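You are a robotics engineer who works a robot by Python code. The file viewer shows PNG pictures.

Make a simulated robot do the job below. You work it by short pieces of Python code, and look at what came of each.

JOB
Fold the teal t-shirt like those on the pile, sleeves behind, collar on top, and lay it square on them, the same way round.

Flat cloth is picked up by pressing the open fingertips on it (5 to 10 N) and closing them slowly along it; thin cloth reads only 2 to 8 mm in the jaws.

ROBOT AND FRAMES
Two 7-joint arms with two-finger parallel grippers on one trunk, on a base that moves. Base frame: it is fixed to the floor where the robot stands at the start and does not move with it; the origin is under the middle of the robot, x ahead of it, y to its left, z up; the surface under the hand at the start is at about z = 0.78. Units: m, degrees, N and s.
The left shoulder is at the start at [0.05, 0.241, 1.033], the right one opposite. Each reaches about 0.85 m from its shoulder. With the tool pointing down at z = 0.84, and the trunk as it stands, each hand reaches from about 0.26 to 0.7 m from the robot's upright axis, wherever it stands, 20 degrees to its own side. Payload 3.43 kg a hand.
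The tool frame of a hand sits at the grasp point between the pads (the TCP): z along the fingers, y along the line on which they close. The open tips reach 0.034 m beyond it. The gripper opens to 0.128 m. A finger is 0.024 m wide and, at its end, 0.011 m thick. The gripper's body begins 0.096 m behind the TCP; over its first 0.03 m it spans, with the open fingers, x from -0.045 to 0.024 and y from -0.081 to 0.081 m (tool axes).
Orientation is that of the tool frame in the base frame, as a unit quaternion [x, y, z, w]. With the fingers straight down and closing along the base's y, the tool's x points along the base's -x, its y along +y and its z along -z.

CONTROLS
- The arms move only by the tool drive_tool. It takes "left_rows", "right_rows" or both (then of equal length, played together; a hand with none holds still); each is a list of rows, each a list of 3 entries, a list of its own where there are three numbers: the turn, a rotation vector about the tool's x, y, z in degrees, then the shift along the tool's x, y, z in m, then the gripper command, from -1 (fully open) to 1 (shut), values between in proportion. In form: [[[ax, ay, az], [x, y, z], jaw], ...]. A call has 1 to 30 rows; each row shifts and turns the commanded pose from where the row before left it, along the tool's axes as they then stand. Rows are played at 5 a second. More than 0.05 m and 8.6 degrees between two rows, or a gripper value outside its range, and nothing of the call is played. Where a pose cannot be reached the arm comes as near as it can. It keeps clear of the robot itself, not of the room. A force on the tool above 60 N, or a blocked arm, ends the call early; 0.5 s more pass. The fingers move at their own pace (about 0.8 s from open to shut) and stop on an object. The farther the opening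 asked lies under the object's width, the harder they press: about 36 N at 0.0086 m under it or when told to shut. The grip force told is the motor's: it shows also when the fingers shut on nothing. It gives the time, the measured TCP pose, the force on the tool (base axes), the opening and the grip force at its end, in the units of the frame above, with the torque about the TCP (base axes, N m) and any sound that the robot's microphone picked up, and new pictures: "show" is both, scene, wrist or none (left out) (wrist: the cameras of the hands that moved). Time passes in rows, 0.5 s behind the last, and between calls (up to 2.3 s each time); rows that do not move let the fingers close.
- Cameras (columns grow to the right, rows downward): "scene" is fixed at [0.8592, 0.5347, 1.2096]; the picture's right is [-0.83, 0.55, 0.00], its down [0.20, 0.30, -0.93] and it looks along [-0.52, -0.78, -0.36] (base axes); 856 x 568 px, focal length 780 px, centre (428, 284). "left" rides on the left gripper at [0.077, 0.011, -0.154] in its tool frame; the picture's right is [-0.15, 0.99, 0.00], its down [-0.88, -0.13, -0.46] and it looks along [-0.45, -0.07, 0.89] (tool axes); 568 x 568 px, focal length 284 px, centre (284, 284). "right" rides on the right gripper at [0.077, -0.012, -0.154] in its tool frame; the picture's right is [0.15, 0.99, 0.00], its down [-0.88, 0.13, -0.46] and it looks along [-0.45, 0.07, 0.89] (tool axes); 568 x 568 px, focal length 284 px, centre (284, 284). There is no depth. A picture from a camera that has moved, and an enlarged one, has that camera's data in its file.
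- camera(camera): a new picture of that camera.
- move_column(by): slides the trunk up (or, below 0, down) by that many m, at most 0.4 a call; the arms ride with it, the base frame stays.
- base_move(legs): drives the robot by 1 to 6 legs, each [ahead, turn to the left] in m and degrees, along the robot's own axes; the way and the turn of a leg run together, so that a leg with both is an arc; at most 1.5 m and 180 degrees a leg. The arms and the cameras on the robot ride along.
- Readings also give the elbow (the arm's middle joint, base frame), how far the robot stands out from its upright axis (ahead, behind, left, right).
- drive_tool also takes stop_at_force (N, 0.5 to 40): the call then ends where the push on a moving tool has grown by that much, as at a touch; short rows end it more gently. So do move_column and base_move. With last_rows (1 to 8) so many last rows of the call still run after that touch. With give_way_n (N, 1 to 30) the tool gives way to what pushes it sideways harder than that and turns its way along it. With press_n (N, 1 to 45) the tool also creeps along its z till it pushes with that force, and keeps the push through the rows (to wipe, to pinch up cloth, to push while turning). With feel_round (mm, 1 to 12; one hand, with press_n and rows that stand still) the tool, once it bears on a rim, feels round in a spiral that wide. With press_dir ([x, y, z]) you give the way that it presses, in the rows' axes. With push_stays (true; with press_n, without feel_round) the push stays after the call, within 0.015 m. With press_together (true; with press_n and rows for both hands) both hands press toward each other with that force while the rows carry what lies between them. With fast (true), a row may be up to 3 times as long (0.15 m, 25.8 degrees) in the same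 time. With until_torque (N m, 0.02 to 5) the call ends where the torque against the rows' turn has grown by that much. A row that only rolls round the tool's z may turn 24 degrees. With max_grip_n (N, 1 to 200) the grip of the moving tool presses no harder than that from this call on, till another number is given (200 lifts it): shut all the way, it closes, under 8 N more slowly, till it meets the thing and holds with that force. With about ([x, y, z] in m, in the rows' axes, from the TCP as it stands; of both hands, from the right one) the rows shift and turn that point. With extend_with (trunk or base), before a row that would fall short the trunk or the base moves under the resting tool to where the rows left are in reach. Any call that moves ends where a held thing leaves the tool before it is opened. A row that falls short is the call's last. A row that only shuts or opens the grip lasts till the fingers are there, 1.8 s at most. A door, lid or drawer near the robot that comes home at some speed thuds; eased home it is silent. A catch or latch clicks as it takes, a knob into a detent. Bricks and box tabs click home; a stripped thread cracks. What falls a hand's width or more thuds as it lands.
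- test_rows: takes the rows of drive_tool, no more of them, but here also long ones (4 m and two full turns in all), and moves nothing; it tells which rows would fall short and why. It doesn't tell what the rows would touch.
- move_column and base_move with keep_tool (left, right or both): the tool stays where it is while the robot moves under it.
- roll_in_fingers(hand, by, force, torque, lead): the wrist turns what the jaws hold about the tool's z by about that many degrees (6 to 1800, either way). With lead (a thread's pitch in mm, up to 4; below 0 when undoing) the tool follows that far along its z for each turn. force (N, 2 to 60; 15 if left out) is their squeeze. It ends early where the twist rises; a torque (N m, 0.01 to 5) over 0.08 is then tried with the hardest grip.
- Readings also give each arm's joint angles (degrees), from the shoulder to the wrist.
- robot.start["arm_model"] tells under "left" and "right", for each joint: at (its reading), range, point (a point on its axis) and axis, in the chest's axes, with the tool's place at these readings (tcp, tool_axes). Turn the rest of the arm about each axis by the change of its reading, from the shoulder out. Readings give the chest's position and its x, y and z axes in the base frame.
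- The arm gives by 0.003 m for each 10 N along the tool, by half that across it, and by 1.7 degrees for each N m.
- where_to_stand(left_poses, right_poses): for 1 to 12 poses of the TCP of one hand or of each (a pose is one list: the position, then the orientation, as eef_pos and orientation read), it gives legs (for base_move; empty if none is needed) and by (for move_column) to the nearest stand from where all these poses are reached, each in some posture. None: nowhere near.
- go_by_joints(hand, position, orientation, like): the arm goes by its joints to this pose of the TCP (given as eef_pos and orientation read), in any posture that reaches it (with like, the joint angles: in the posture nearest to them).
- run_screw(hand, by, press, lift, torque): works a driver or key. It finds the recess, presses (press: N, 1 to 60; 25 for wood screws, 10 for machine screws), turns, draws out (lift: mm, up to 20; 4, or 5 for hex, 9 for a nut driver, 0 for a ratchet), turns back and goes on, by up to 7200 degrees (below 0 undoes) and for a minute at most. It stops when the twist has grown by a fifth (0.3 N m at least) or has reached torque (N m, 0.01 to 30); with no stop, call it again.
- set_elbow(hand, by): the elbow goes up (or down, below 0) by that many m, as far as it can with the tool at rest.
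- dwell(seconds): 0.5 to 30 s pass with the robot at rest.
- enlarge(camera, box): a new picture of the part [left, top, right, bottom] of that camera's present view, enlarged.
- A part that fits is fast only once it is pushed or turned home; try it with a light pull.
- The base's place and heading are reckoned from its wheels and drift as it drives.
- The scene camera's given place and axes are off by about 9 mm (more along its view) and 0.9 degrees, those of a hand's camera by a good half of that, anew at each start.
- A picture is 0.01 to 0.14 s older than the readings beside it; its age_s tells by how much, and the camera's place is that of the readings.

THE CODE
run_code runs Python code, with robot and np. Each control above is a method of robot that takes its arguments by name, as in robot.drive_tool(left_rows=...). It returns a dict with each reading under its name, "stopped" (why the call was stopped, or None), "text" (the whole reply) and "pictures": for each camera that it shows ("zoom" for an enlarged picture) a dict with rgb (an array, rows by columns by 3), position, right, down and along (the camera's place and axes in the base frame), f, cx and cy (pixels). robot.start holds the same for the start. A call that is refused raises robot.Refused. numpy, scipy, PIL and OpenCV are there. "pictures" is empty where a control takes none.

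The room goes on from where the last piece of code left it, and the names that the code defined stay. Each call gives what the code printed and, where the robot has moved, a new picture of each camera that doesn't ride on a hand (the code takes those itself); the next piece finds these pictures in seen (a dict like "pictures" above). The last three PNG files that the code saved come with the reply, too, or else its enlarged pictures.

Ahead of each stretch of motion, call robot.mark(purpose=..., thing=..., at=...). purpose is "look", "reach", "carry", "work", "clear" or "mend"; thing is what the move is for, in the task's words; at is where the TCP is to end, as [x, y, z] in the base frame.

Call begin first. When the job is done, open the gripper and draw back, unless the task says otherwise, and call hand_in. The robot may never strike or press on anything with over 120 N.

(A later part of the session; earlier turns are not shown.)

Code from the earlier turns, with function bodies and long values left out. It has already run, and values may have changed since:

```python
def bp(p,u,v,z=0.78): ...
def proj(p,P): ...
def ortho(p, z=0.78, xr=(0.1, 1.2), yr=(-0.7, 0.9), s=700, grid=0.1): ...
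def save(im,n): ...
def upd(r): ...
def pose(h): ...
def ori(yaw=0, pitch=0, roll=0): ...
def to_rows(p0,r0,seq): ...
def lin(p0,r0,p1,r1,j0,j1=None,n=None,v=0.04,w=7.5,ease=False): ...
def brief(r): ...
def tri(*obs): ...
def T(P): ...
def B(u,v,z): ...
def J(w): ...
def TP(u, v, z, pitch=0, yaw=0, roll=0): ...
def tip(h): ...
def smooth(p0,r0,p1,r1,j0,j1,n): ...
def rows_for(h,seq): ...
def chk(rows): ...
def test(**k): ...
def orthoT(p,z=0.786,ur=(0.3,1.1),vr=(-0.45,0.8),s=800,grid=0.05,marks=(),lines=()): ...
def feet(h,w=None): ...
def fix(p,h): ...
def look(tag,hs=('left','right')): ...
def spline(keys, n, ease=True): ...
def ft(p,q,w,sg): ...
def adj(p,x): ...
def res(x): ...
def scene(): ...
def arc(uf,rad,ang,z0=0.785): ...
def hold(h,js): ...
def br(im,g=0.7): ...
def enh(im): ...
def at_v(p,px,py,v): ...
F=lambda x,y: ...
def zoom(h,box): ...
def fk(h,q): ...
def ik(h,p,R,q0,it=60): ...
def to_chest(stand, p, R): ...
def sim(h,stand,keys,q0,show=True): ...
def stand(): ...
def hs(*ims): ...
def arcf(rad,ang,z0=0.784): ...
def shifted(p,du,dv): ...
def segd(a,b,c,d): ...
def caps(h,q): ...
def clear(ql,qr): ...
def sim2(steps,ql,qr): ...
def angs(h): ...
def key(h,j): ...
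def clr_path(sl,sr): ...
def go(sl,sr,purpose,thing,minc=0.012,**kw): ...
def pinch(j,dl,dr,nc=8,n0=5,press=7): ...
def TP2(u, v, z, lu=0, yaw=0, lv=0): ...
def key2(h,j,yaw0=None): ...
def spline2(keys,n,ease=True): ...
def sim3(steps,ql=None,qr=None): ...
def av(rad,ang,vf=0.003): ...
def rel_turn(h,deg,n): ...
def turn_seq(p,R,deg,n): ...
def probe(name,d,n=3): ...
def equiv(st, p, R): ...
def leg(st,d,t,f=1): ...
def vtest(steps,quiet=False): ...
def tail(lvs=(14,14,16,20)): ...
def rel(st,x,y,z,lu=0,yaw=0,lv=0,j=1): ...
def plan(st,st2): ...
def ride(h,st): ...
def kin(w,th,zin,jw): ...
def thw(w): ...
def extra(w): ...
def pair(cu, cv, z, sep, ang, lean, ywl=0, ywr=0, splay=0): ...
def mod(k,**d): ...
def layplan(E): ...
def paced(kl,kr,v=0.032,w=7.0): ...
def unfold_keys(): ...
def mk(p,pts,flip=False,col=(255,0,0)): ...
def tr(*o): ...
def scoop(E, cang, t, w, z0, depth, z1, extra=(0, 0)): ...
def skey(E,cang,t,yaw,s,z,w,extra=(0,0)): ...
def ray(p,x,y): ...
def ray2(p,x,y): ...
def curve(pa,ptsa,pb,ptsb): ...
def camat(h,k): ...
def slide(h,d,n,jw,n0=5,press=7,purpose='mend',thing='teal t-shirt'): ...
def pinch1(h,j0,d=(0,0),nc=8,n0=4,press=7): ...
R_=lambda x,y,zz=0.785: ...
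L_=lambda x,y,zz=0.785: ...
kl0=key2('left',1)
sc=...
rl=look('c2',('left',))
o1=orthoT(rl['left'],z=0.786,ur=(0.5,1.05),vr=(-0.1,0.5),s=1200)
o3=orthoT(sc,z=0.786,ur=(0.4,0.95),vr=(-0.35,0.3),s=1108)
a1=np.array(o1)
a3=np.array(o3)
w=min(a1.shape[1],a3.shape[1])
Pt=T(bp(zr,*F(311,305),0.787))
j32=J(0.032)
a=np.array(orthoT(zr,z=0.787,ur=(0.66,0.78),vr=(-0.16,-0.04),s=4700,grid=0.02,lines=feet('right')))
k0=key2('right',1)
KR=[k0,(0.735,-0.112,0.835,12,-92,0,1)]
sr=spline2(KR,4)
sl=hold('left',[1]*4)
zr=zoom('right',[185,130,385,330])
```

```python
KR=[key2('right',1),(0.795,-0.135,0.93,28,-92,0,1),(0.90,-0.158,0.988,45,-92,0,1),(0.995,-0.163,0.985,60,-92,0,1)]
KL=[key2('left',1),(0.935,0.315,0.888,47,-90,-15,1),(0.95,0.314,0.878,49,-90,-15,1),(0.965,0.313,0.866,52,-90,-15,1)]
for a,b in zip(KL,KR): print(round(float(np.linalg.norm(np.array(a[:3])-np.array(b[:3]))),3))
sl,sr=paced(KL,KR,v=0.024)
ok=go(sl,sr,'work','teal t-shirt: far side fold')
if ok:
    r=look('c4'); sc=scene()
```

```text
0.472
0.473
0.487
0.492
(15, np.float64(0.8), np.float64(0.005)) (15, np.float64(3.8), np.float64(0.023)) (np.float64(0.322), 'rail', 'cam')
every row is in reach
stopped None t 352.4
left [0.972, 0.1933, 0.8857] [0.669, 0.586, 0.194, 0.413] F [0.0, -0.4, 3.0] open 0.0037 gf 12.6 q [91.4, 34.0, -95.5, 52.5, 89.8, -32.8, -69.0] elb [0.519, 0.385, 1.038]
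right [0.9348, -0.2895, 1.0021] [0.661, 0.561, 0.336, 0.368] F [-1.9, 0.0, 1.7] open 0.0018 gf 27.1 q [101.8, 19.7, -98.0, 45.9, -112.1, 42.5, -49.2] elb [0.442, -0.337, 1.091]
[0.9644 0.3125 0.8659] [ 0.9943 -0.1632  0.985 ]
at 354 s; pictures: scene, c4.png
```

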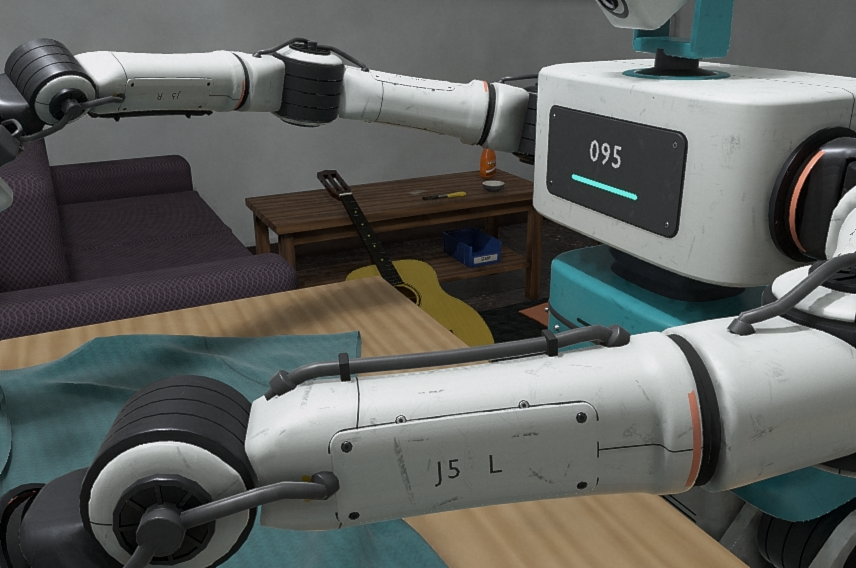

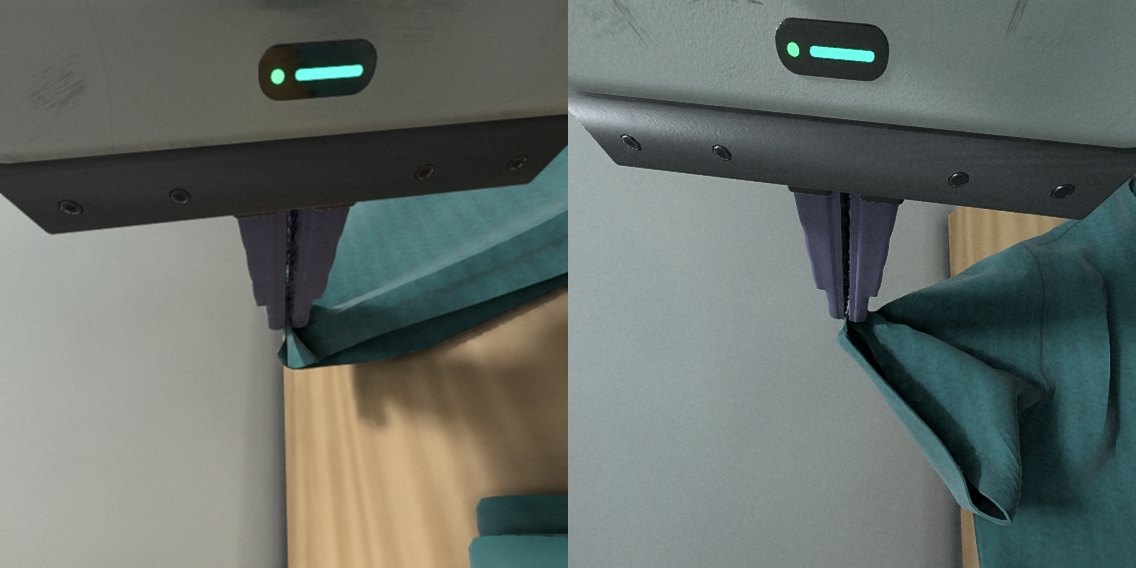

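```python
KR=[key2('right',1),(0.92,-0.168,0.995,52,-92,0,1),(0.835,-0.172,0.955,42,-92,0,1),(0.785,-0.174,0.895,34,-92,0,1),(0.768,-0.175,0.85,30,-92,0,1)]
KL=[key2('left',1),(0.935,0.313,0.874,50,-90,-13,1),(0.895,0.313,0.867,46,-90,-11,1),(0.868,0.313,0.848,43,-90,-9,1),(0.858,0.313,0.825,41,-90,-8,1)]
for a,b in zip(KL,KR): print(round(float(np.linalg.norm(np.array(a[:3])-np.array(b[:3]))),3))
sl,sr=paced(KL,KR,v=0.02)
ok=go(sl,sr,'work','teal t-shirt: far side fold')
if ok:
    r=look('c5'); sc=scene()
    o2=orthoT(r['right'],z=0.79,ur=(0.5,1.05),vr=(-0.45,0.1),s=1200,lines=feet('right'))
    o1=orthoT(r['left'],z=0.79,ur=(0.5,1.05),vr=(0.0,0.45),s=1200,lines=feet('left'))
    save(br(hs(np.array(o1),np.array(o2)),0.7),'s3.png')
```

```text
0.491
0.496
0.497
0.496
0.497
(16, np.float64(1.0), np.float64(0.01)) (16, np.float64(2.2), np.float64(0.019)) (np.float64(0.362), 'wrist', 'cam')
every row is in reach
stopped None t 357.2
left [0.8702, 0.2047, 0.8509] [0.703, 0.615, 0.178, 0.309] F [0.4, 0.6, 3.3] open 0.0037 gf 12.1 q [98.5, 45.6, -104.5, 81.1, 75.3, -45.3, -45.1] elb [0.487, 0.441, 1.063]
right [0.7221, -0.2727, 0.8784] [0.738, 0.621, 0.175, 0.195] F [-0.2, -2.0, 2.7] open 0.0018 gf 26.8 q [106.3, 43.1, -104.0, 94.2, -102.9, 67.6, -33.3] elb [0.366, -0.439, 1.096]
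[0.8577 0.3136 0.8256] [ 0.769  -0.1749  0.8491]
at 357 s; pictures: scene, c5.png, s3.png
```

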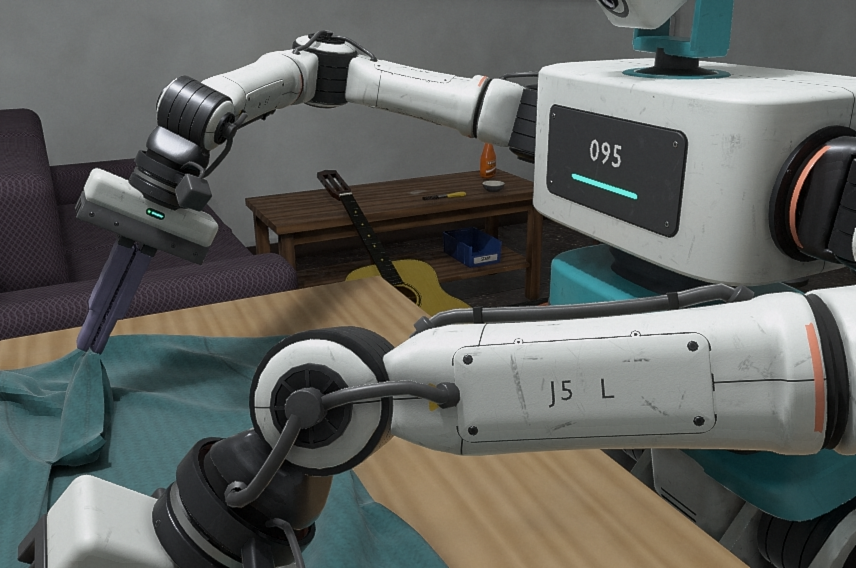

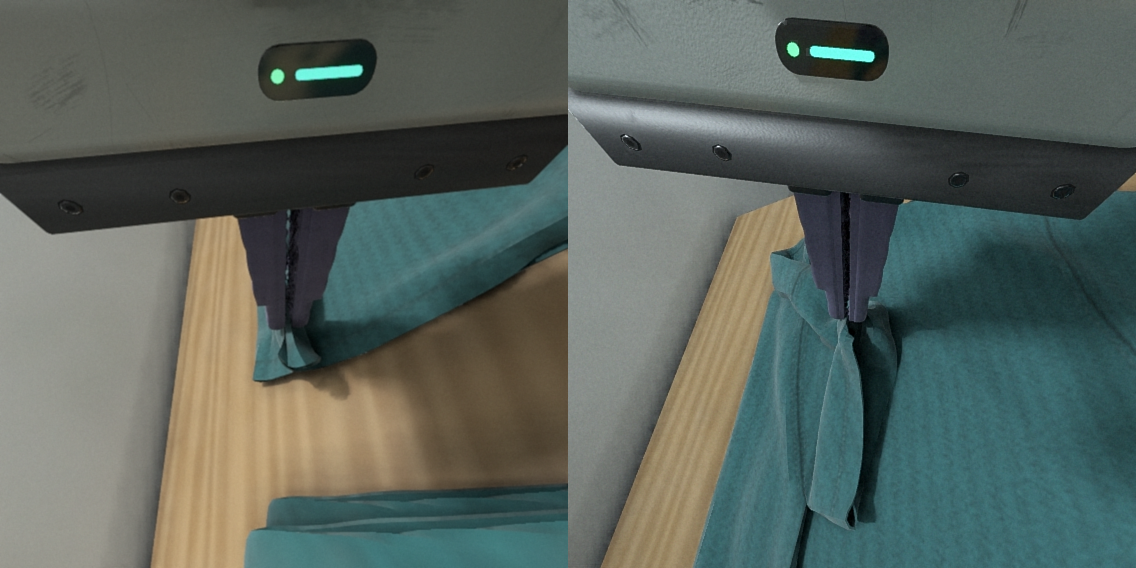

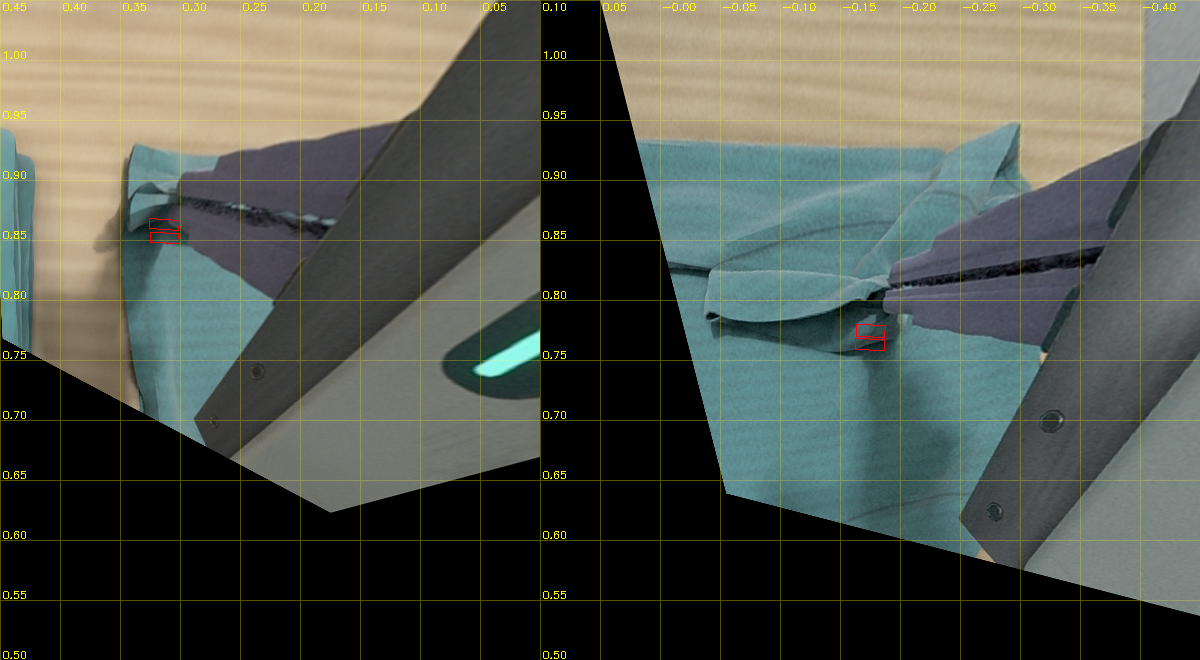

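```python
zr=zoom('right',[260,210,400,350]); zl=zoom('left',[210,160,350,300])
save(hs(br(enh(zl['rgb'])[::-1,::-1],0.7),br(enh(zr['rgb'])[::-1,::-1],0.7)),'s1.png')
z1=zoom('scene',[0,310,270,490]); save(br(enh(z1['rgb']),0.7),'s2.png')
o3=orthoT(sc,z=0.786,ur=(0.4,0.95),vr=(-0.4,0.3),s=1200); save(br(np.array(o3),0.7),'s3.png')
```

```text
at 357 s; pictures: s1.png, s2.png, s3.png
```

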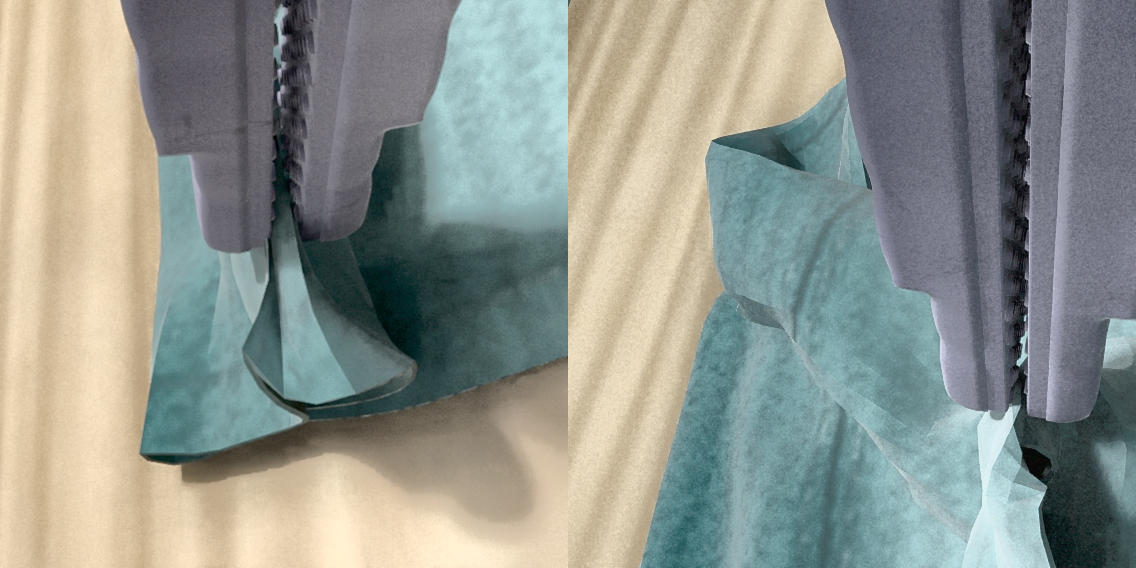

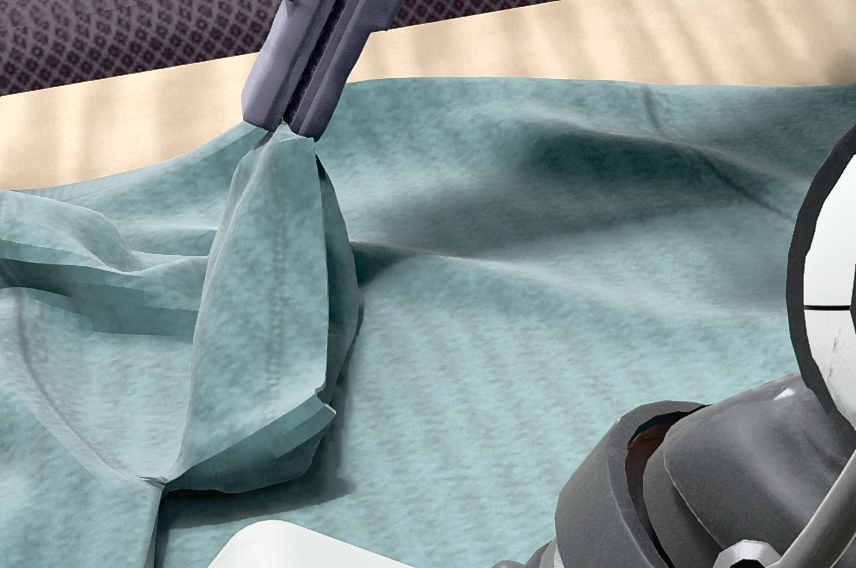

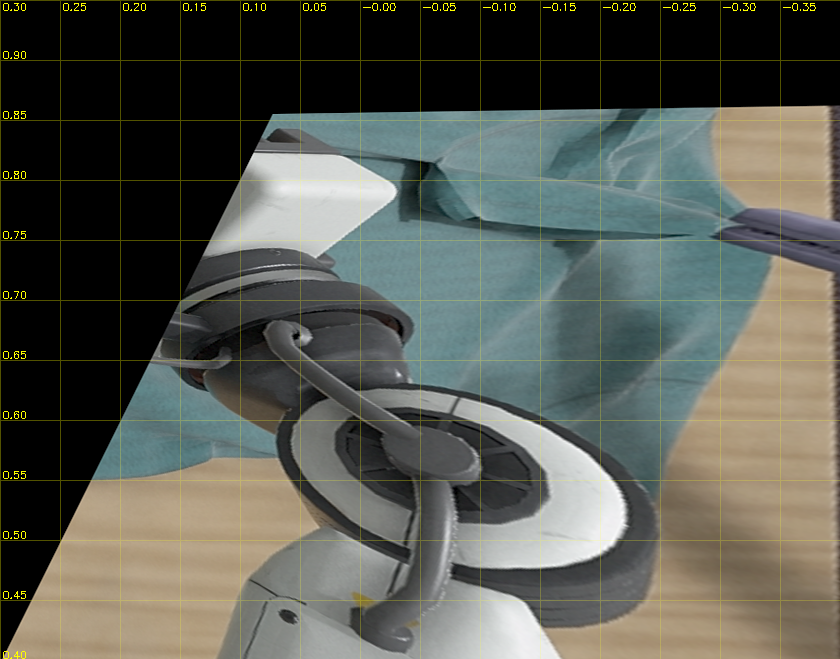

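```python
KR=[key2('right',1),(0.735,-0.170,0.845,34,-90,0,1),(0.712,-0.163,0.825,38,-88,0,1)]
KL=[key2('left',1),(0.847,0.313,0.819,42,-90,-6,1),(0.838,0.313,0.810,44,-90,-4,1)]
sl,sr=paced(KL,KR,v=0.012)
ok=go(sl,sr,'work','teal t-shirt: far side fold')
if ok:
    r=look('c6'); sc=scene()
    o2=orthoT(r['right'],z=0.79,ur=(0.5,1.05),vr=(-0.45,0.1),s=1200,lines=feet('right'))
    o1=orthoT(r['left'],z=0.79,ur=(0.5,1.05),vr=(0.0,0.45),s=1200,lines=feet('left'))
    save(br(hs(np.array(o1),np.array(o2)),0.7),'s3.png')
    z1=zoom('scene',[0,310,270,490]); save(br(enh(z1['rgb']),0.7),'s2.png')
```

```text
(7, np.float64(1.0), np.float64(0.005)) (7, np.float64(1.6), np.float64(0.012)) (np.float64(0.341), 'fore', 'cam')
every row is in reach
stopped None t 359.8
left [0.8493, 0.2048, 0.8335] [0.697, 0.61, 0.22, 0.306] F [0.5, 0.1, 3.5] open 0.0037 gf 12.3 q [97.7, 48.0, -106.7, 90.2, 60.8, -46.3, -31.9] elb [0.48, 0.452, 1.058]
right [0.664, -0.2526, 0.8519] [0.701, 0.636, 0.209, 0.248] F [-1.0, -1.7, 2.3] open 0.0018 gf 26.4 q [104.8, 51.0, -106.8, 116.1, -120.4, 66.8, -18.7] elb [0.335, -0.466, 1.081]
[0.8384 0.3131 0.8092] [ 0.7124 -0.1626  0.825 ]
at 360 s; pictures: scene, c6.png, s3.png, s2.png
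```

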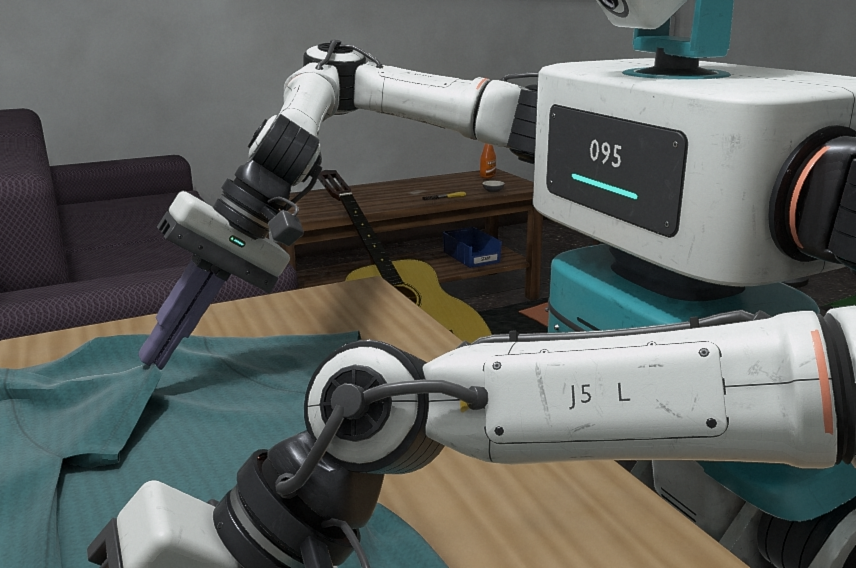

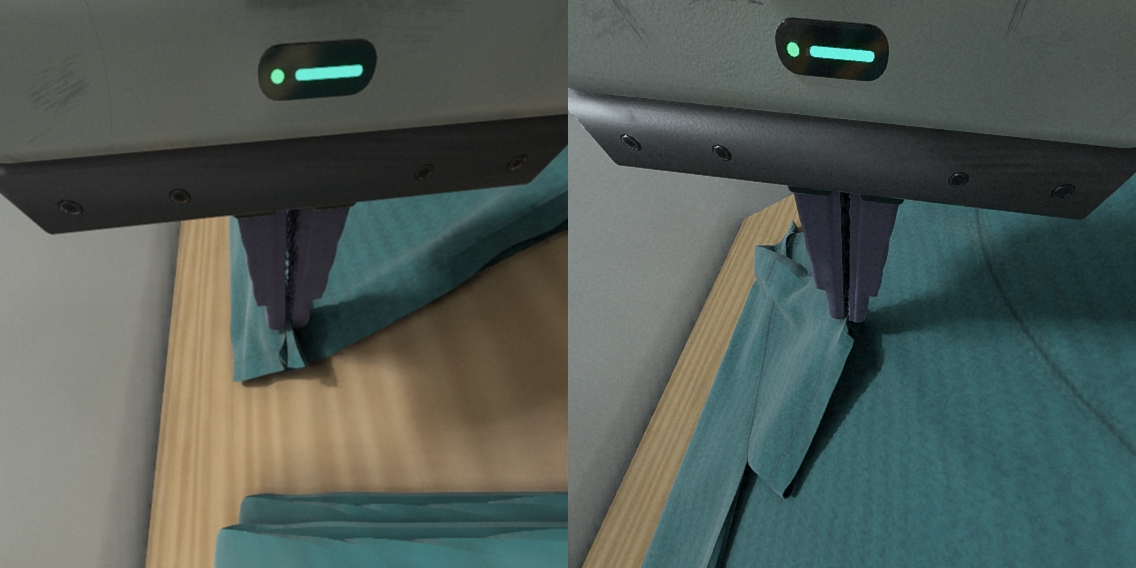

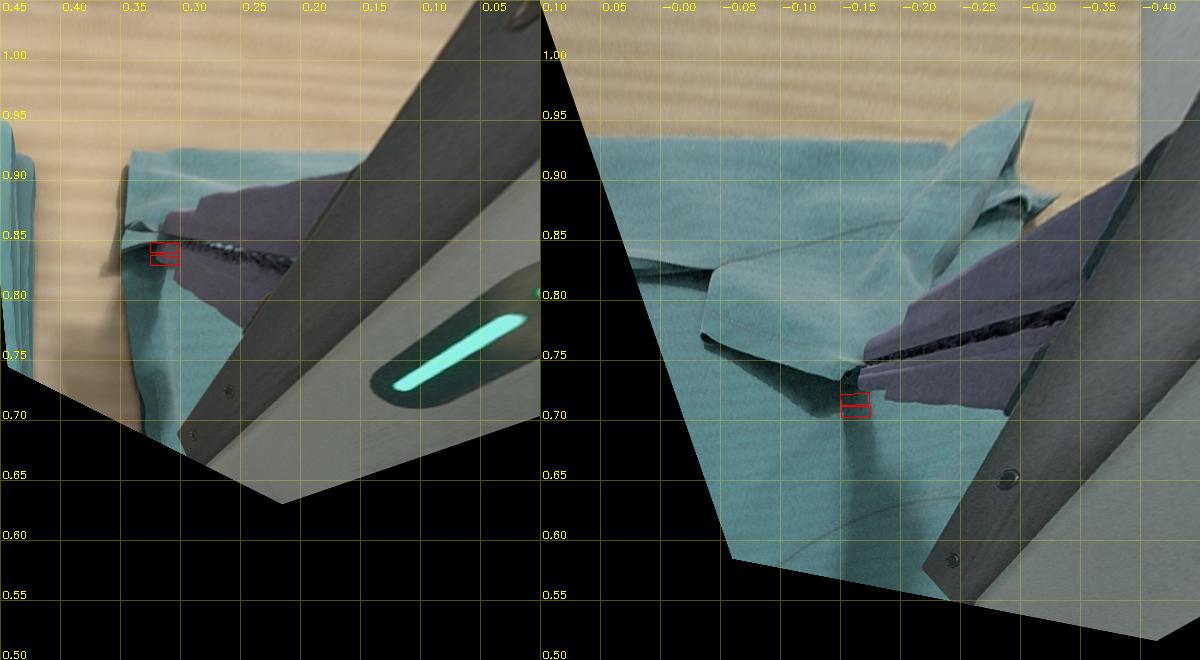

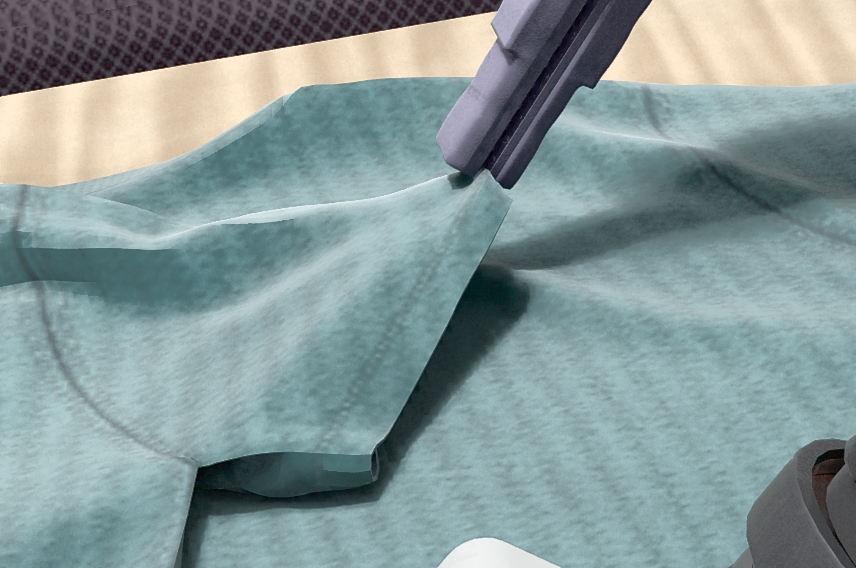

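```python
zr0=zr; zr=zoom('right',[290,240,410,360]); save(br(enh(zr['rgb'])[::-1,::-1],0.7),'s1.png')
```

```text
at 360 s; pictures: s1.png
```

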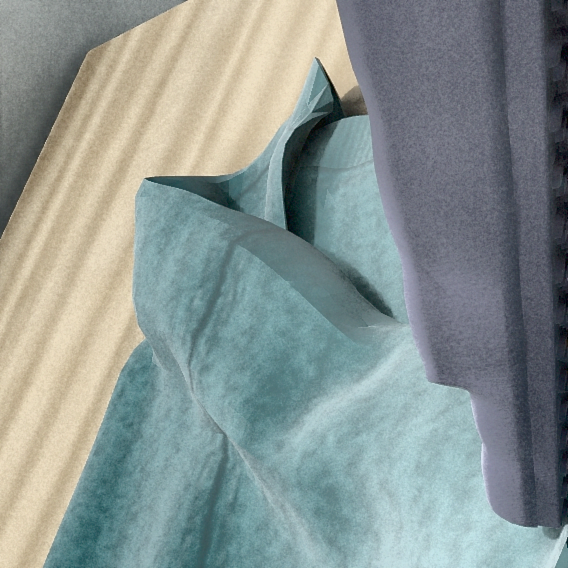

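```python
tr((zr,*F(145,179)),(zr0,*F(145,141)))
tr((zr,*F(140,340)),(zr0,*F(157,292)))
tr((zr,*F(245,238)),(zr0,*F(292,200)))
for zz in (0.79,0.80,0.81): print(zz,np.round(T(bp(zr,*F(318,58),zz)),3),np.round(T(bp(zr,*F(50,560),zz)),3))
```

```text
[ 0.921  -0.2824  0.8107] [array([ 0.9, -4.9]), array([-1. ,  4.6])]
[ 0.912  -0.2337  0.7989] [array([ 0.6, -2.4]), array([-0.6,  2.3])]
[ 0.8541 -0.2455  0.8119] [array([ 0.3, -1.8]), array([-0.4,  1.6])]
0.79 [ 0.888 -0.334  0.79 ] [ 0.933 -0.174  0.79 ]
0.8 [ 0.871 -0.319  0.8  ] [ 0.913 -0.169  0.8  ]
0.81 [ 0.853 -0.305  0.81 ] [ 0.893 -0.164  0.81 ]
at 360 s; pictures: none, as the robot has not moved
```

```python
kR=(0.703,-0.158,0.806,40,-88,0,1); kL=(0.834,0.313,0.803,45,-90,-3,1)
sl=spline2([key2('left',1),kL],3); sr=spline2([key2('right',1),kR],3)
jo=J(0.024)
kR2=(0.700,-0.158,0.812,40,-88,0,jo); kL2=(0.831,0.313,0.810,45,-90,-3,jo)
sl+=spline2([kL,kL2],4); sr+=spline2([kR,kR2],4)
KL=[kL2,(0.795,0.315,0.845,42,-90,-3,jo),(0.70,0.32,0.90,22,-80,-2,j32),(0.60,0.32,0.93,5,-70,0,j32)]
KR=[kR2,(0.665,-0.16,0.85,37,-88,0,jo),(0.59,-0.18,0.905,20,-85,0,j32),(0.52,-0.19,0.93,3,-80,0,j32)]
a,b=paced(KL,KR,v=0.026); sl+=a; sr+=b
ok=go(sl,sr,'clear','teal t-shirt: far side fold')
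if ok:
    r=look('d1'); sc=scene()
    o2=orthoT(r['right'],z=0.786,ur=(0.38,1.0),vr=(-0.42,0.1),s=1100,lines=feet('right'))
    o1=orthoT(r['left'],z=0.786,ur=(0.38,1.0),vr=(-0.1,0.45),s=1100,lines=feet('left'))
    save(br(hs(np.array(o1),np.array(o2)),0.7),'s3.png')
```

```text
(18, np.float64(6.1), np.float64(0.025)) (18, np.float64(4.8), np.float64(0.025)) (np.float64(0.334), 'fore', 'cam')
every row is in reach
stopped None t 363.9
left [0.6338, 0.2361, 0.9647] [0.623, 0.781, 0.025, 0.036] F [0.9, 0.5, 2.0] open 0.0319 gf 0.0 q [121.3, 52.5, -100.2, 101.4, 107.4, -97.8, -20.6] elb [0.439, 0.474, 1.137]
right [0.4884, -0.2564, 0.9647] [0.69, 0.723, 0.014, 0.021] F [-0.2, -2.6, 1.5] open 0.0323 gf 0.1 q [123.3, 56.5, -96.5, 116.1, -66.6, 99.6, -40.1] elb [0.286, -0.478, 1.135]
[0.6    0.318  0.9308] [ 0.5197 -0.1896  0.9307]
at 364 s; pictures: scene, d1.png, s3.png
```

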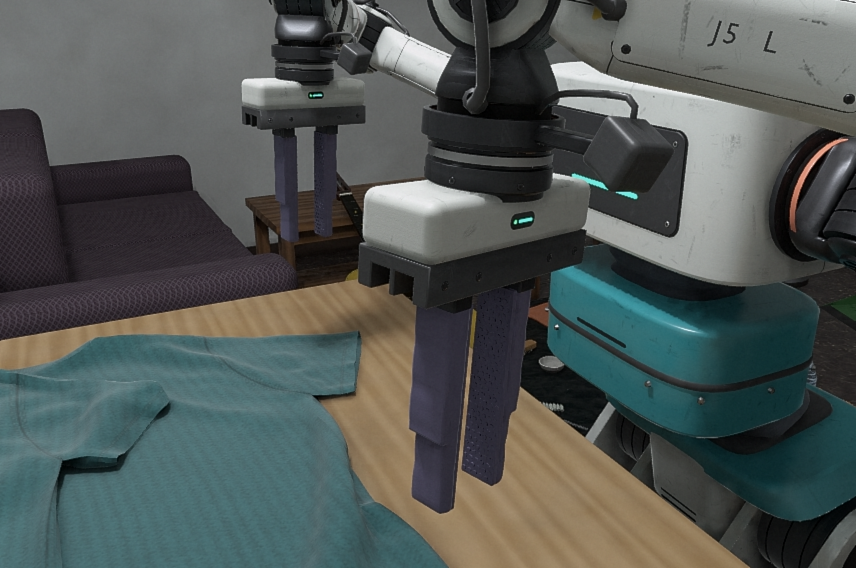

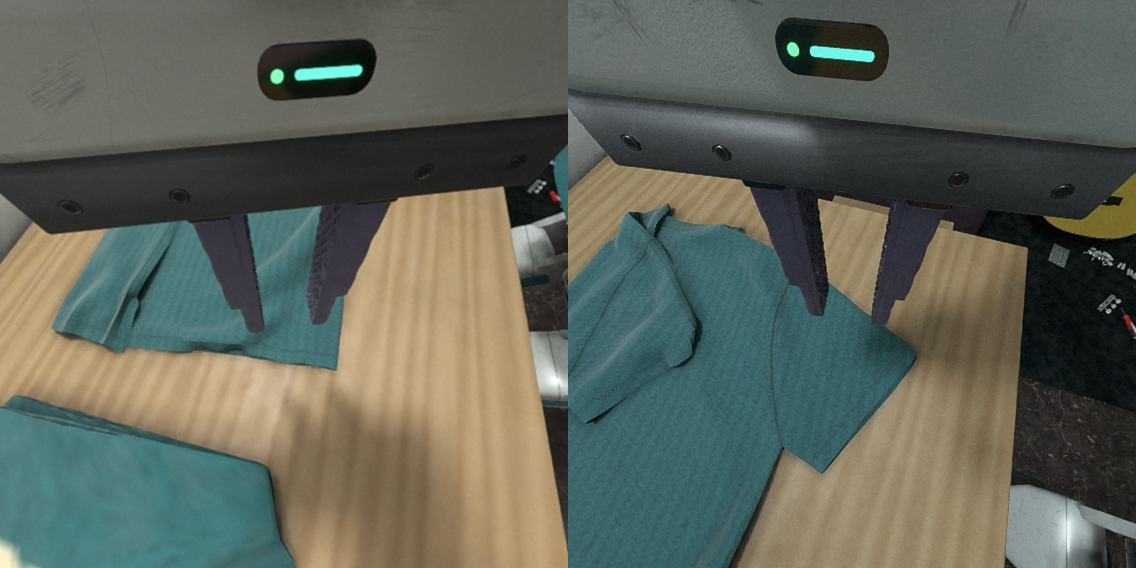

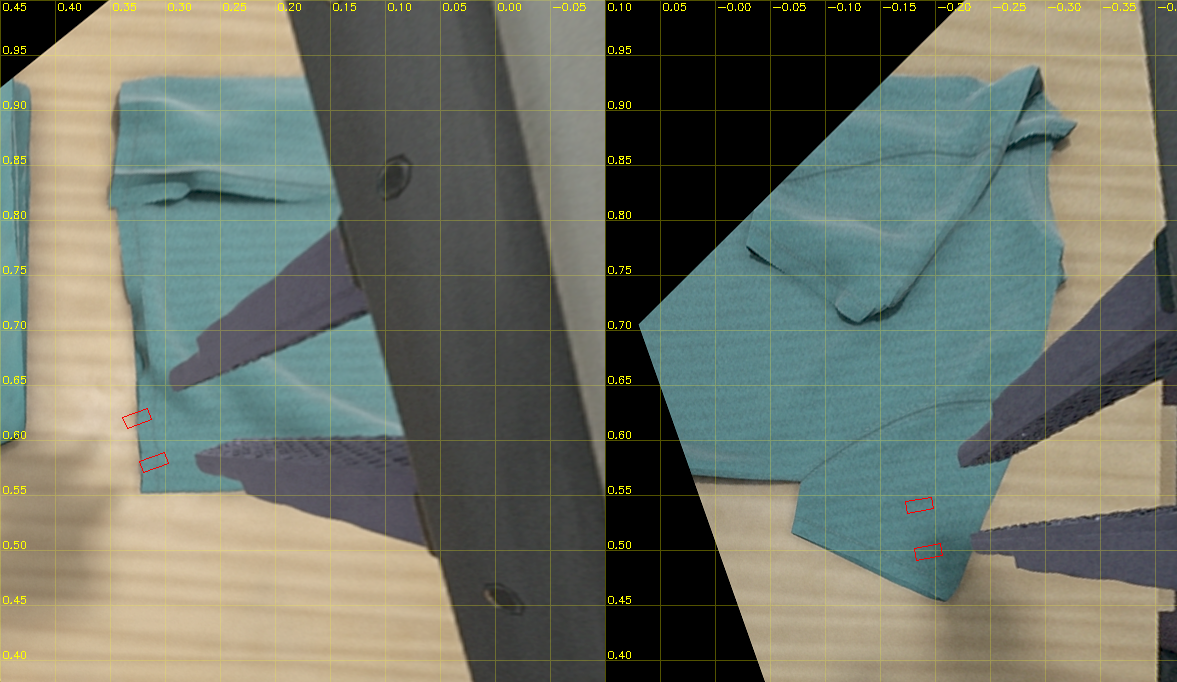

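```python
zr=zoom('right',[340,270,520,400]); save(br(enh(zr['rgb'])[::-1,::-1],0.7),'s1.png')
z1=zoom('scene',[0,310,270,490]); save(br(enh(z1['rgb']),0.7),'s2.png')
```

```text
at 364 s; pictures: s1.png, s2.png
```

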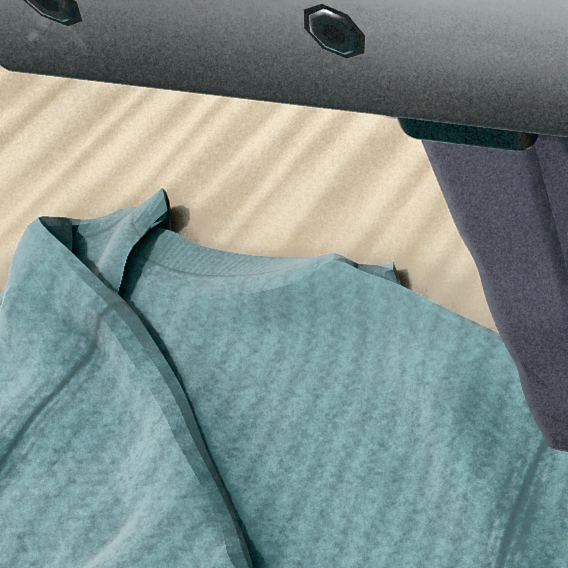

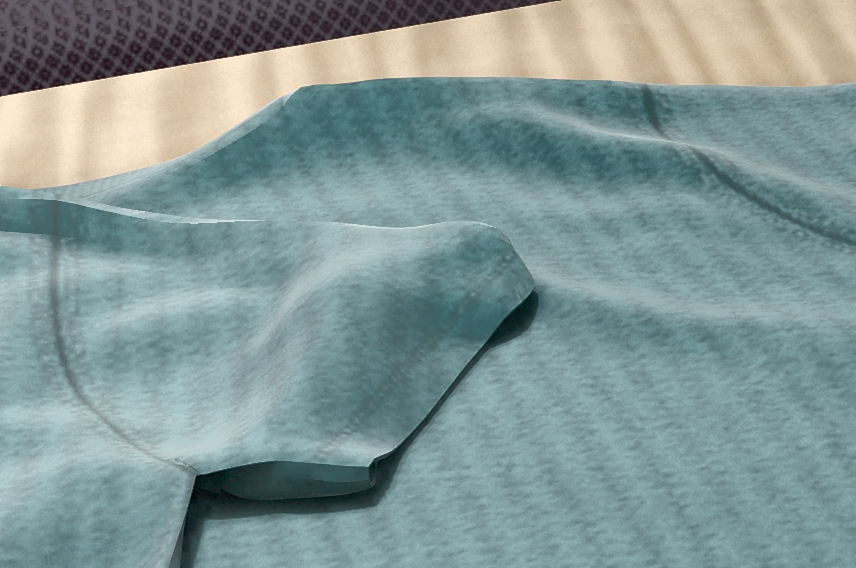

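```python
KL=[key2('left',j32),(0.578,0.308,0.86,2,-85,0,j32),(0.575,0.306,0.803,2,-90,0,j32)]
KR=[key2('right',j32),(0.482,-0.20,0.86,2,-80,0,j32),(0.478,-0.201,0.803,2,-78,0,j32)]
sl,sr=paced(KL,KR,v=0.024)
ok=go(sl,sr,'reach','teal t-shirt: near sleeve tip and hem corner')
def close_view(h,z=0.784,half=0.06):
    t=tip(h); zz=zoom(h,[200,150,370,320])
    return br(np.array(orthoT(zz,z=z,ur=(t[0]-half,t[0]+half),vr=(t[1]-half,t[1]+half),s=int(280/half),grid=0.02,lines=feet(h))),0.7)
save(hs(close_view('left'),close_view('right')),'s1.png')
```

```text
(7, np.float64(4.9), np.float64(0.023)) (7, np.float64(1.0), np.float64(0.023)) (np.float64(0.343), 'rail', 'cam')
every row is in reach
stopped None t 365.8
left [0.6093, 0.2285, 0.8356] [0.753, 0.658, 0.011, 0.012] F [0.1, 0.0, 1.9] open 0.0319 gf 0.0 q [108.1, 56.1, -105.2, 112.2, 97.7, -85.1, -35.2] elb [0.445, 0.486, 1.088]
right [0.4463, -0.2622, 0.8361] [0.68, 0.733, 0.012, 0.014] F [-2.0, -2.9, 1.3] open 0.0323 gf 0.0 q [111.2, 66.4, -104.9, 132.9, -82.6, 86.7, -37.0] elb [0.259, -0.503, 1.081]
[0.5748 0.3071 0.8016] [ 0.4783 -0.2008  0.8021]
at 366 s; pictures: scene, s1.png
```

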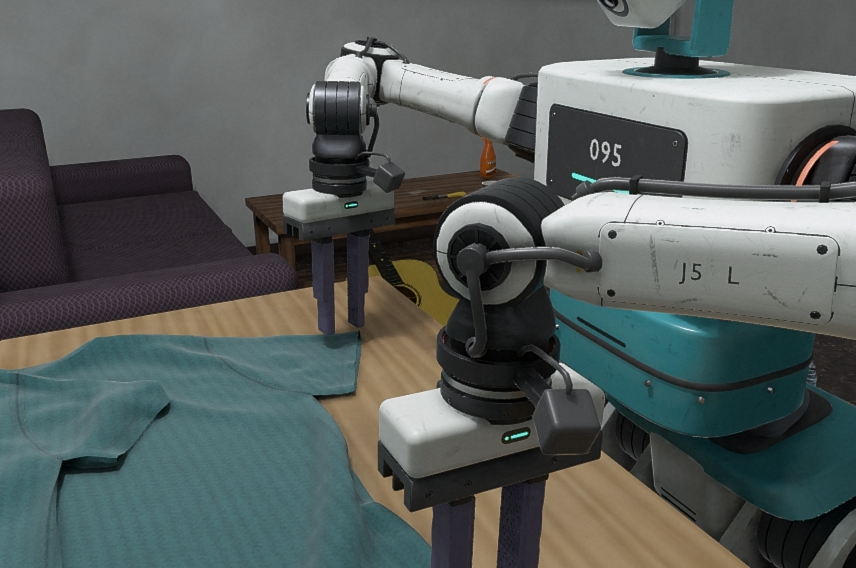

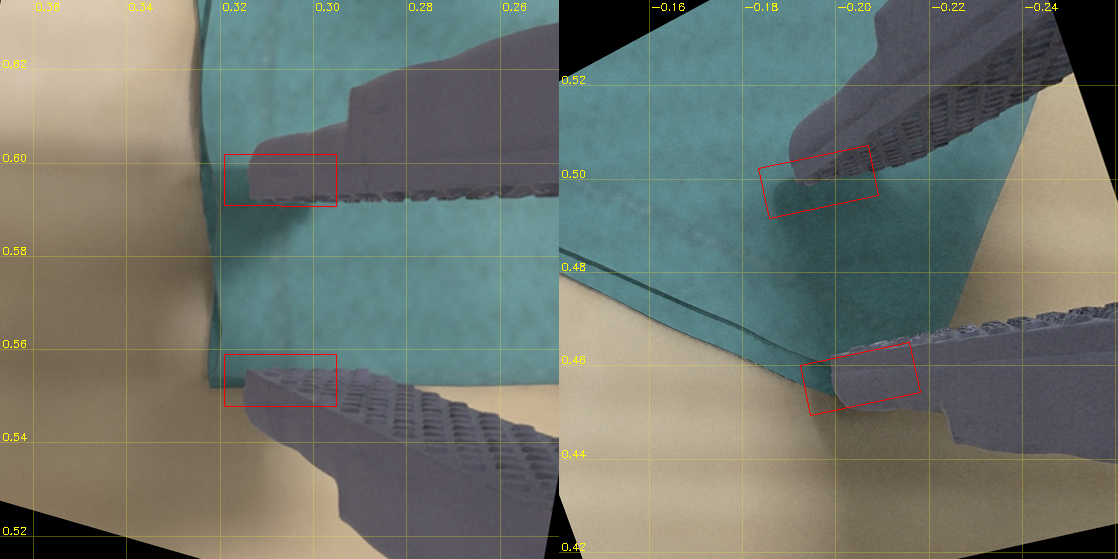

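```python
def pinch2(j0,dl,dr,nc=7,n0=3,press=7,wend=0.008):
    o={}
    for h,d in (('left',dl),('right',dr)):
        p,R=pose(h); dd=B(d[0],d[1],0)-B(0,0,0); t=[float(x) for x in R.inv().apply(dd)/nc]
        jj=j0[0 if h=='left' else 1] if isinstance(j0,(tuple,list)) else j0
        js=list(np.linspace(jj,J(wend),nc+1))[1:]
        o[h+'_rows']=[[[0,0,0],[0,0,0],float(jj)]]*n0+[[[0,0,0],t,float(x)] for x in js]+[[[0,0,0],[0,0,0],1.0]]*3
    r=upd(robot.drive_tool(**o,press_n=press)); brief(r); print(tip('left'),tip('right'))
sl=spline2([key2('left',j32),(0.575,0.306,0.787,2,-90,0,j32)],3); sr=spline2([key2('right',j32),(0.476,-0.207,0.787,2,-78,0,j32)],3)
ok=go(sl,sr,'reach','teal t-shirt: near sleeve tip and hem corner')
pinch2(j32,(0.013,0),(0.0127,0.0027))
tl,tr_=tip('left'),tip('right')
sl=spline2([key2('left',1),(tl[0]-0.025,tl[1]+0.002,0.818,8,-90,0,1)],4); sr=spline2([key2('right',1),(tr_[0]-0.025,tr_[1],0.818,6,-80,0,1)],4)
ok=go(sl,sr,'work','teal t-shirt: near side')
zl=zoom('left',[185,130,385,330]); zr=zoom('right',[185,130,385,330]); save(hs(br(enh(zl['rgb'])[::-1,::-1],0.7),br(enh(zr['rgb'])[::-1,::-1],0.7)),'s1.png')
```

```text
(3, np.float64(0.1), np.float64(0.006)) (3, np.float64(0.1), np.float64(0.007)) (np.float64(0.364), 'rail', 'cam')
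every row is in reach
stopped None t 366.8
left [0.6093, 0.2271, 0.8217] [0.753, 0.658, 0.011, 0.013] F [0.5, -0.2, 3.5] open 0.0319 gf 0.0 q [106.5, 56.0, -105.8, 112.4, 96.1, -83.6, -34.7] elb [0.447, 0.485, 1.083]
right [0.4436, -0.2679, 0.821] [0.681, 0.732, 0.012, 0.014] F [-0.8, -1.5, 2.4] open 0.0323 gf 0.1 q [109.2, 67.9, -106.1, 133.5, -85.4, 85.4, -37.7] elb [0.253, -0.506, 1.073]
[0.5751 0.3057 0.7877] [ 0.4764 -0.2068  0.787 ]
stopped None t 370.0
left [0.6226, 0.225, 0.8159] [0.753, 0.657, 0.012, 0.013] F [-1.4, 0.5, 7.1] open 0.0022 gf 31.1 q [105.1, 54.3, -105.7, 109.2, 95.6, -82.9, -36.2] elb [0.454, 0.478, 1.08]
right [0.4565, -0.267, 0.8166] [0.679, 0.734, 0.012, 0.013] F [-4.2, -1.9, 6.4] open 0.0022 gf 22.0 q [107.9, 66.0, -106.1, 130.7, -85.8, 84.4, -38.7] elb [0.263, -0.503, 1.073]
[0.58857621 0.30539603 0.78192131] [ 0.48899474 -0.20412171  0.78262128]
(4, np.float64(1.8), np.float64(0.014)) (4, np.float64(1.3), np.float64(0.013)) (np.float64(0.366), 'rail', 'cam')
every row is in reach
stopped None t 371.3
left [0.5953, 0.2311, 0.8499] [0.75, 0.658, 0.047, 0.053] F [0.4, -0.6, 1.8] open 0.0022 gf 31.2 q [109.6, 60.9, -103.0, 120.9, 93.3, -84.7, -30.3] elb [0.426, 0.503, 1.086]
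right [0.4299, -0.2633, 0.8494] [0.693, 0.719, 0.028, 0.043] F [0.6, -2.8, 1.4] open 0.0022 gf 22.0 q [112.7, 70.1, -102.1, 139.0, -83.6, 88.5, -32.0] elb [0.239, -0.509, 1.078]
[0.5643 0.3078 0.8162] [ 0.4644 -0.2043  0.8156]
at 371 s; pictures: scene, s1.png
```

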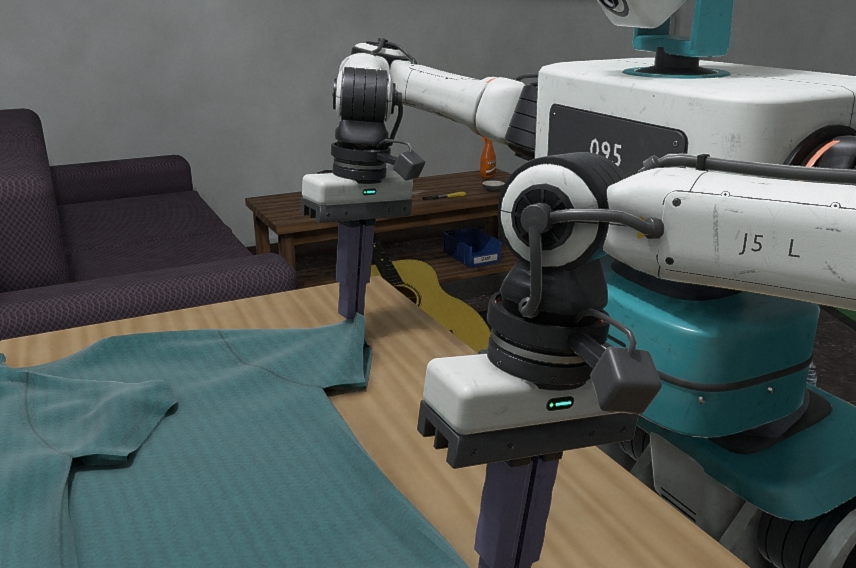

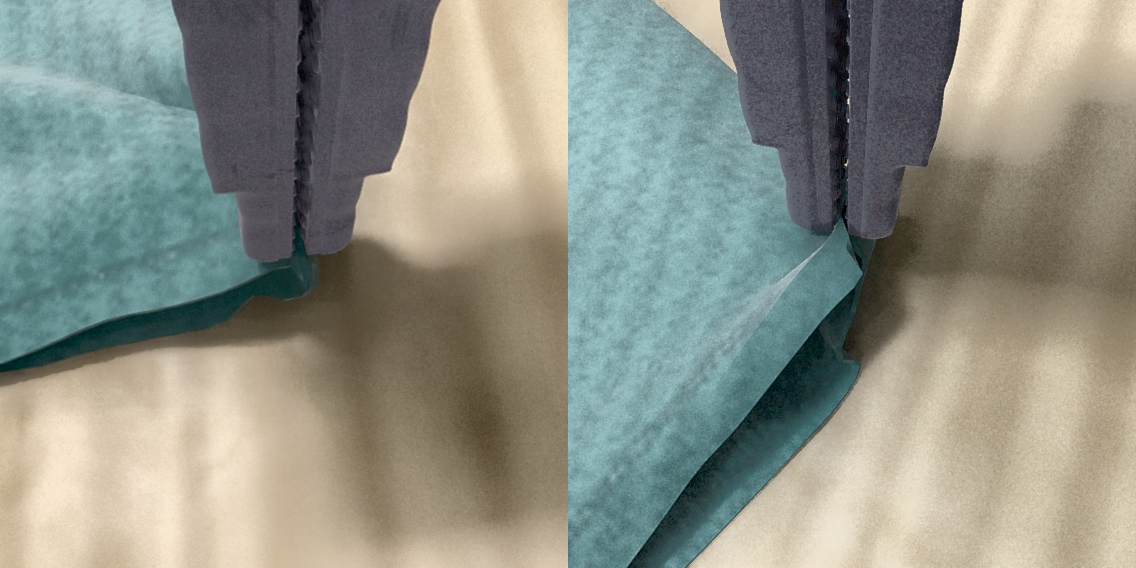

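```python
st=stand(); nst=leg(st,-0.12,0); k=ride('right',nst)
robot.mark(purpose='carry',thing='teal t-shirt',at=[float(x) for x in B(*k[:3])])
r=upd(robot.base_move(legs=[[-0.12,0]])); brief(r); print(stand(),tip('left'),tip('right'))
r=look('d2'); sc=scene()
o3=orthoT(sc,z=0.788,ur=(0.3,0.9),vr=(-0.4,0.3),s=1300); save(br(np.array(o3),0.7),'s3.png')
```

```text
stopped None t 372.9
left [0.4742, 0.2486, 0.8502] [0.749, 0.658, 0.046, 0.052] F [0.4, -0.3, 2.4] open 0.0022 gf 30.7 q [109.6, 60.9, -103.0, 120.9, 93.4, -84.7, -30.3] elb [0.305, 0.52, 1.086]
right [0.3106, -0.2461, 0.8494] [0.692, 0.721, 0.028, 0.043] F [-0.9, -2.9, 1.0] open 0.0022 gf 21.8 q [112.6, 70.1, -102.1, 138.9, -83.6, 88.4, -32.1] elb [0.121, -0.492, 1.078]
(np.float64(0.0213), np.float64(0.0547), -0.4, np.float64(1.0343)) [0.4418678  0.30916473 0.81652816] [ 0.34389692 -0.20305088  0.8155788 ]
at 373 s; pictures: scene, d2.png, s3.png
```

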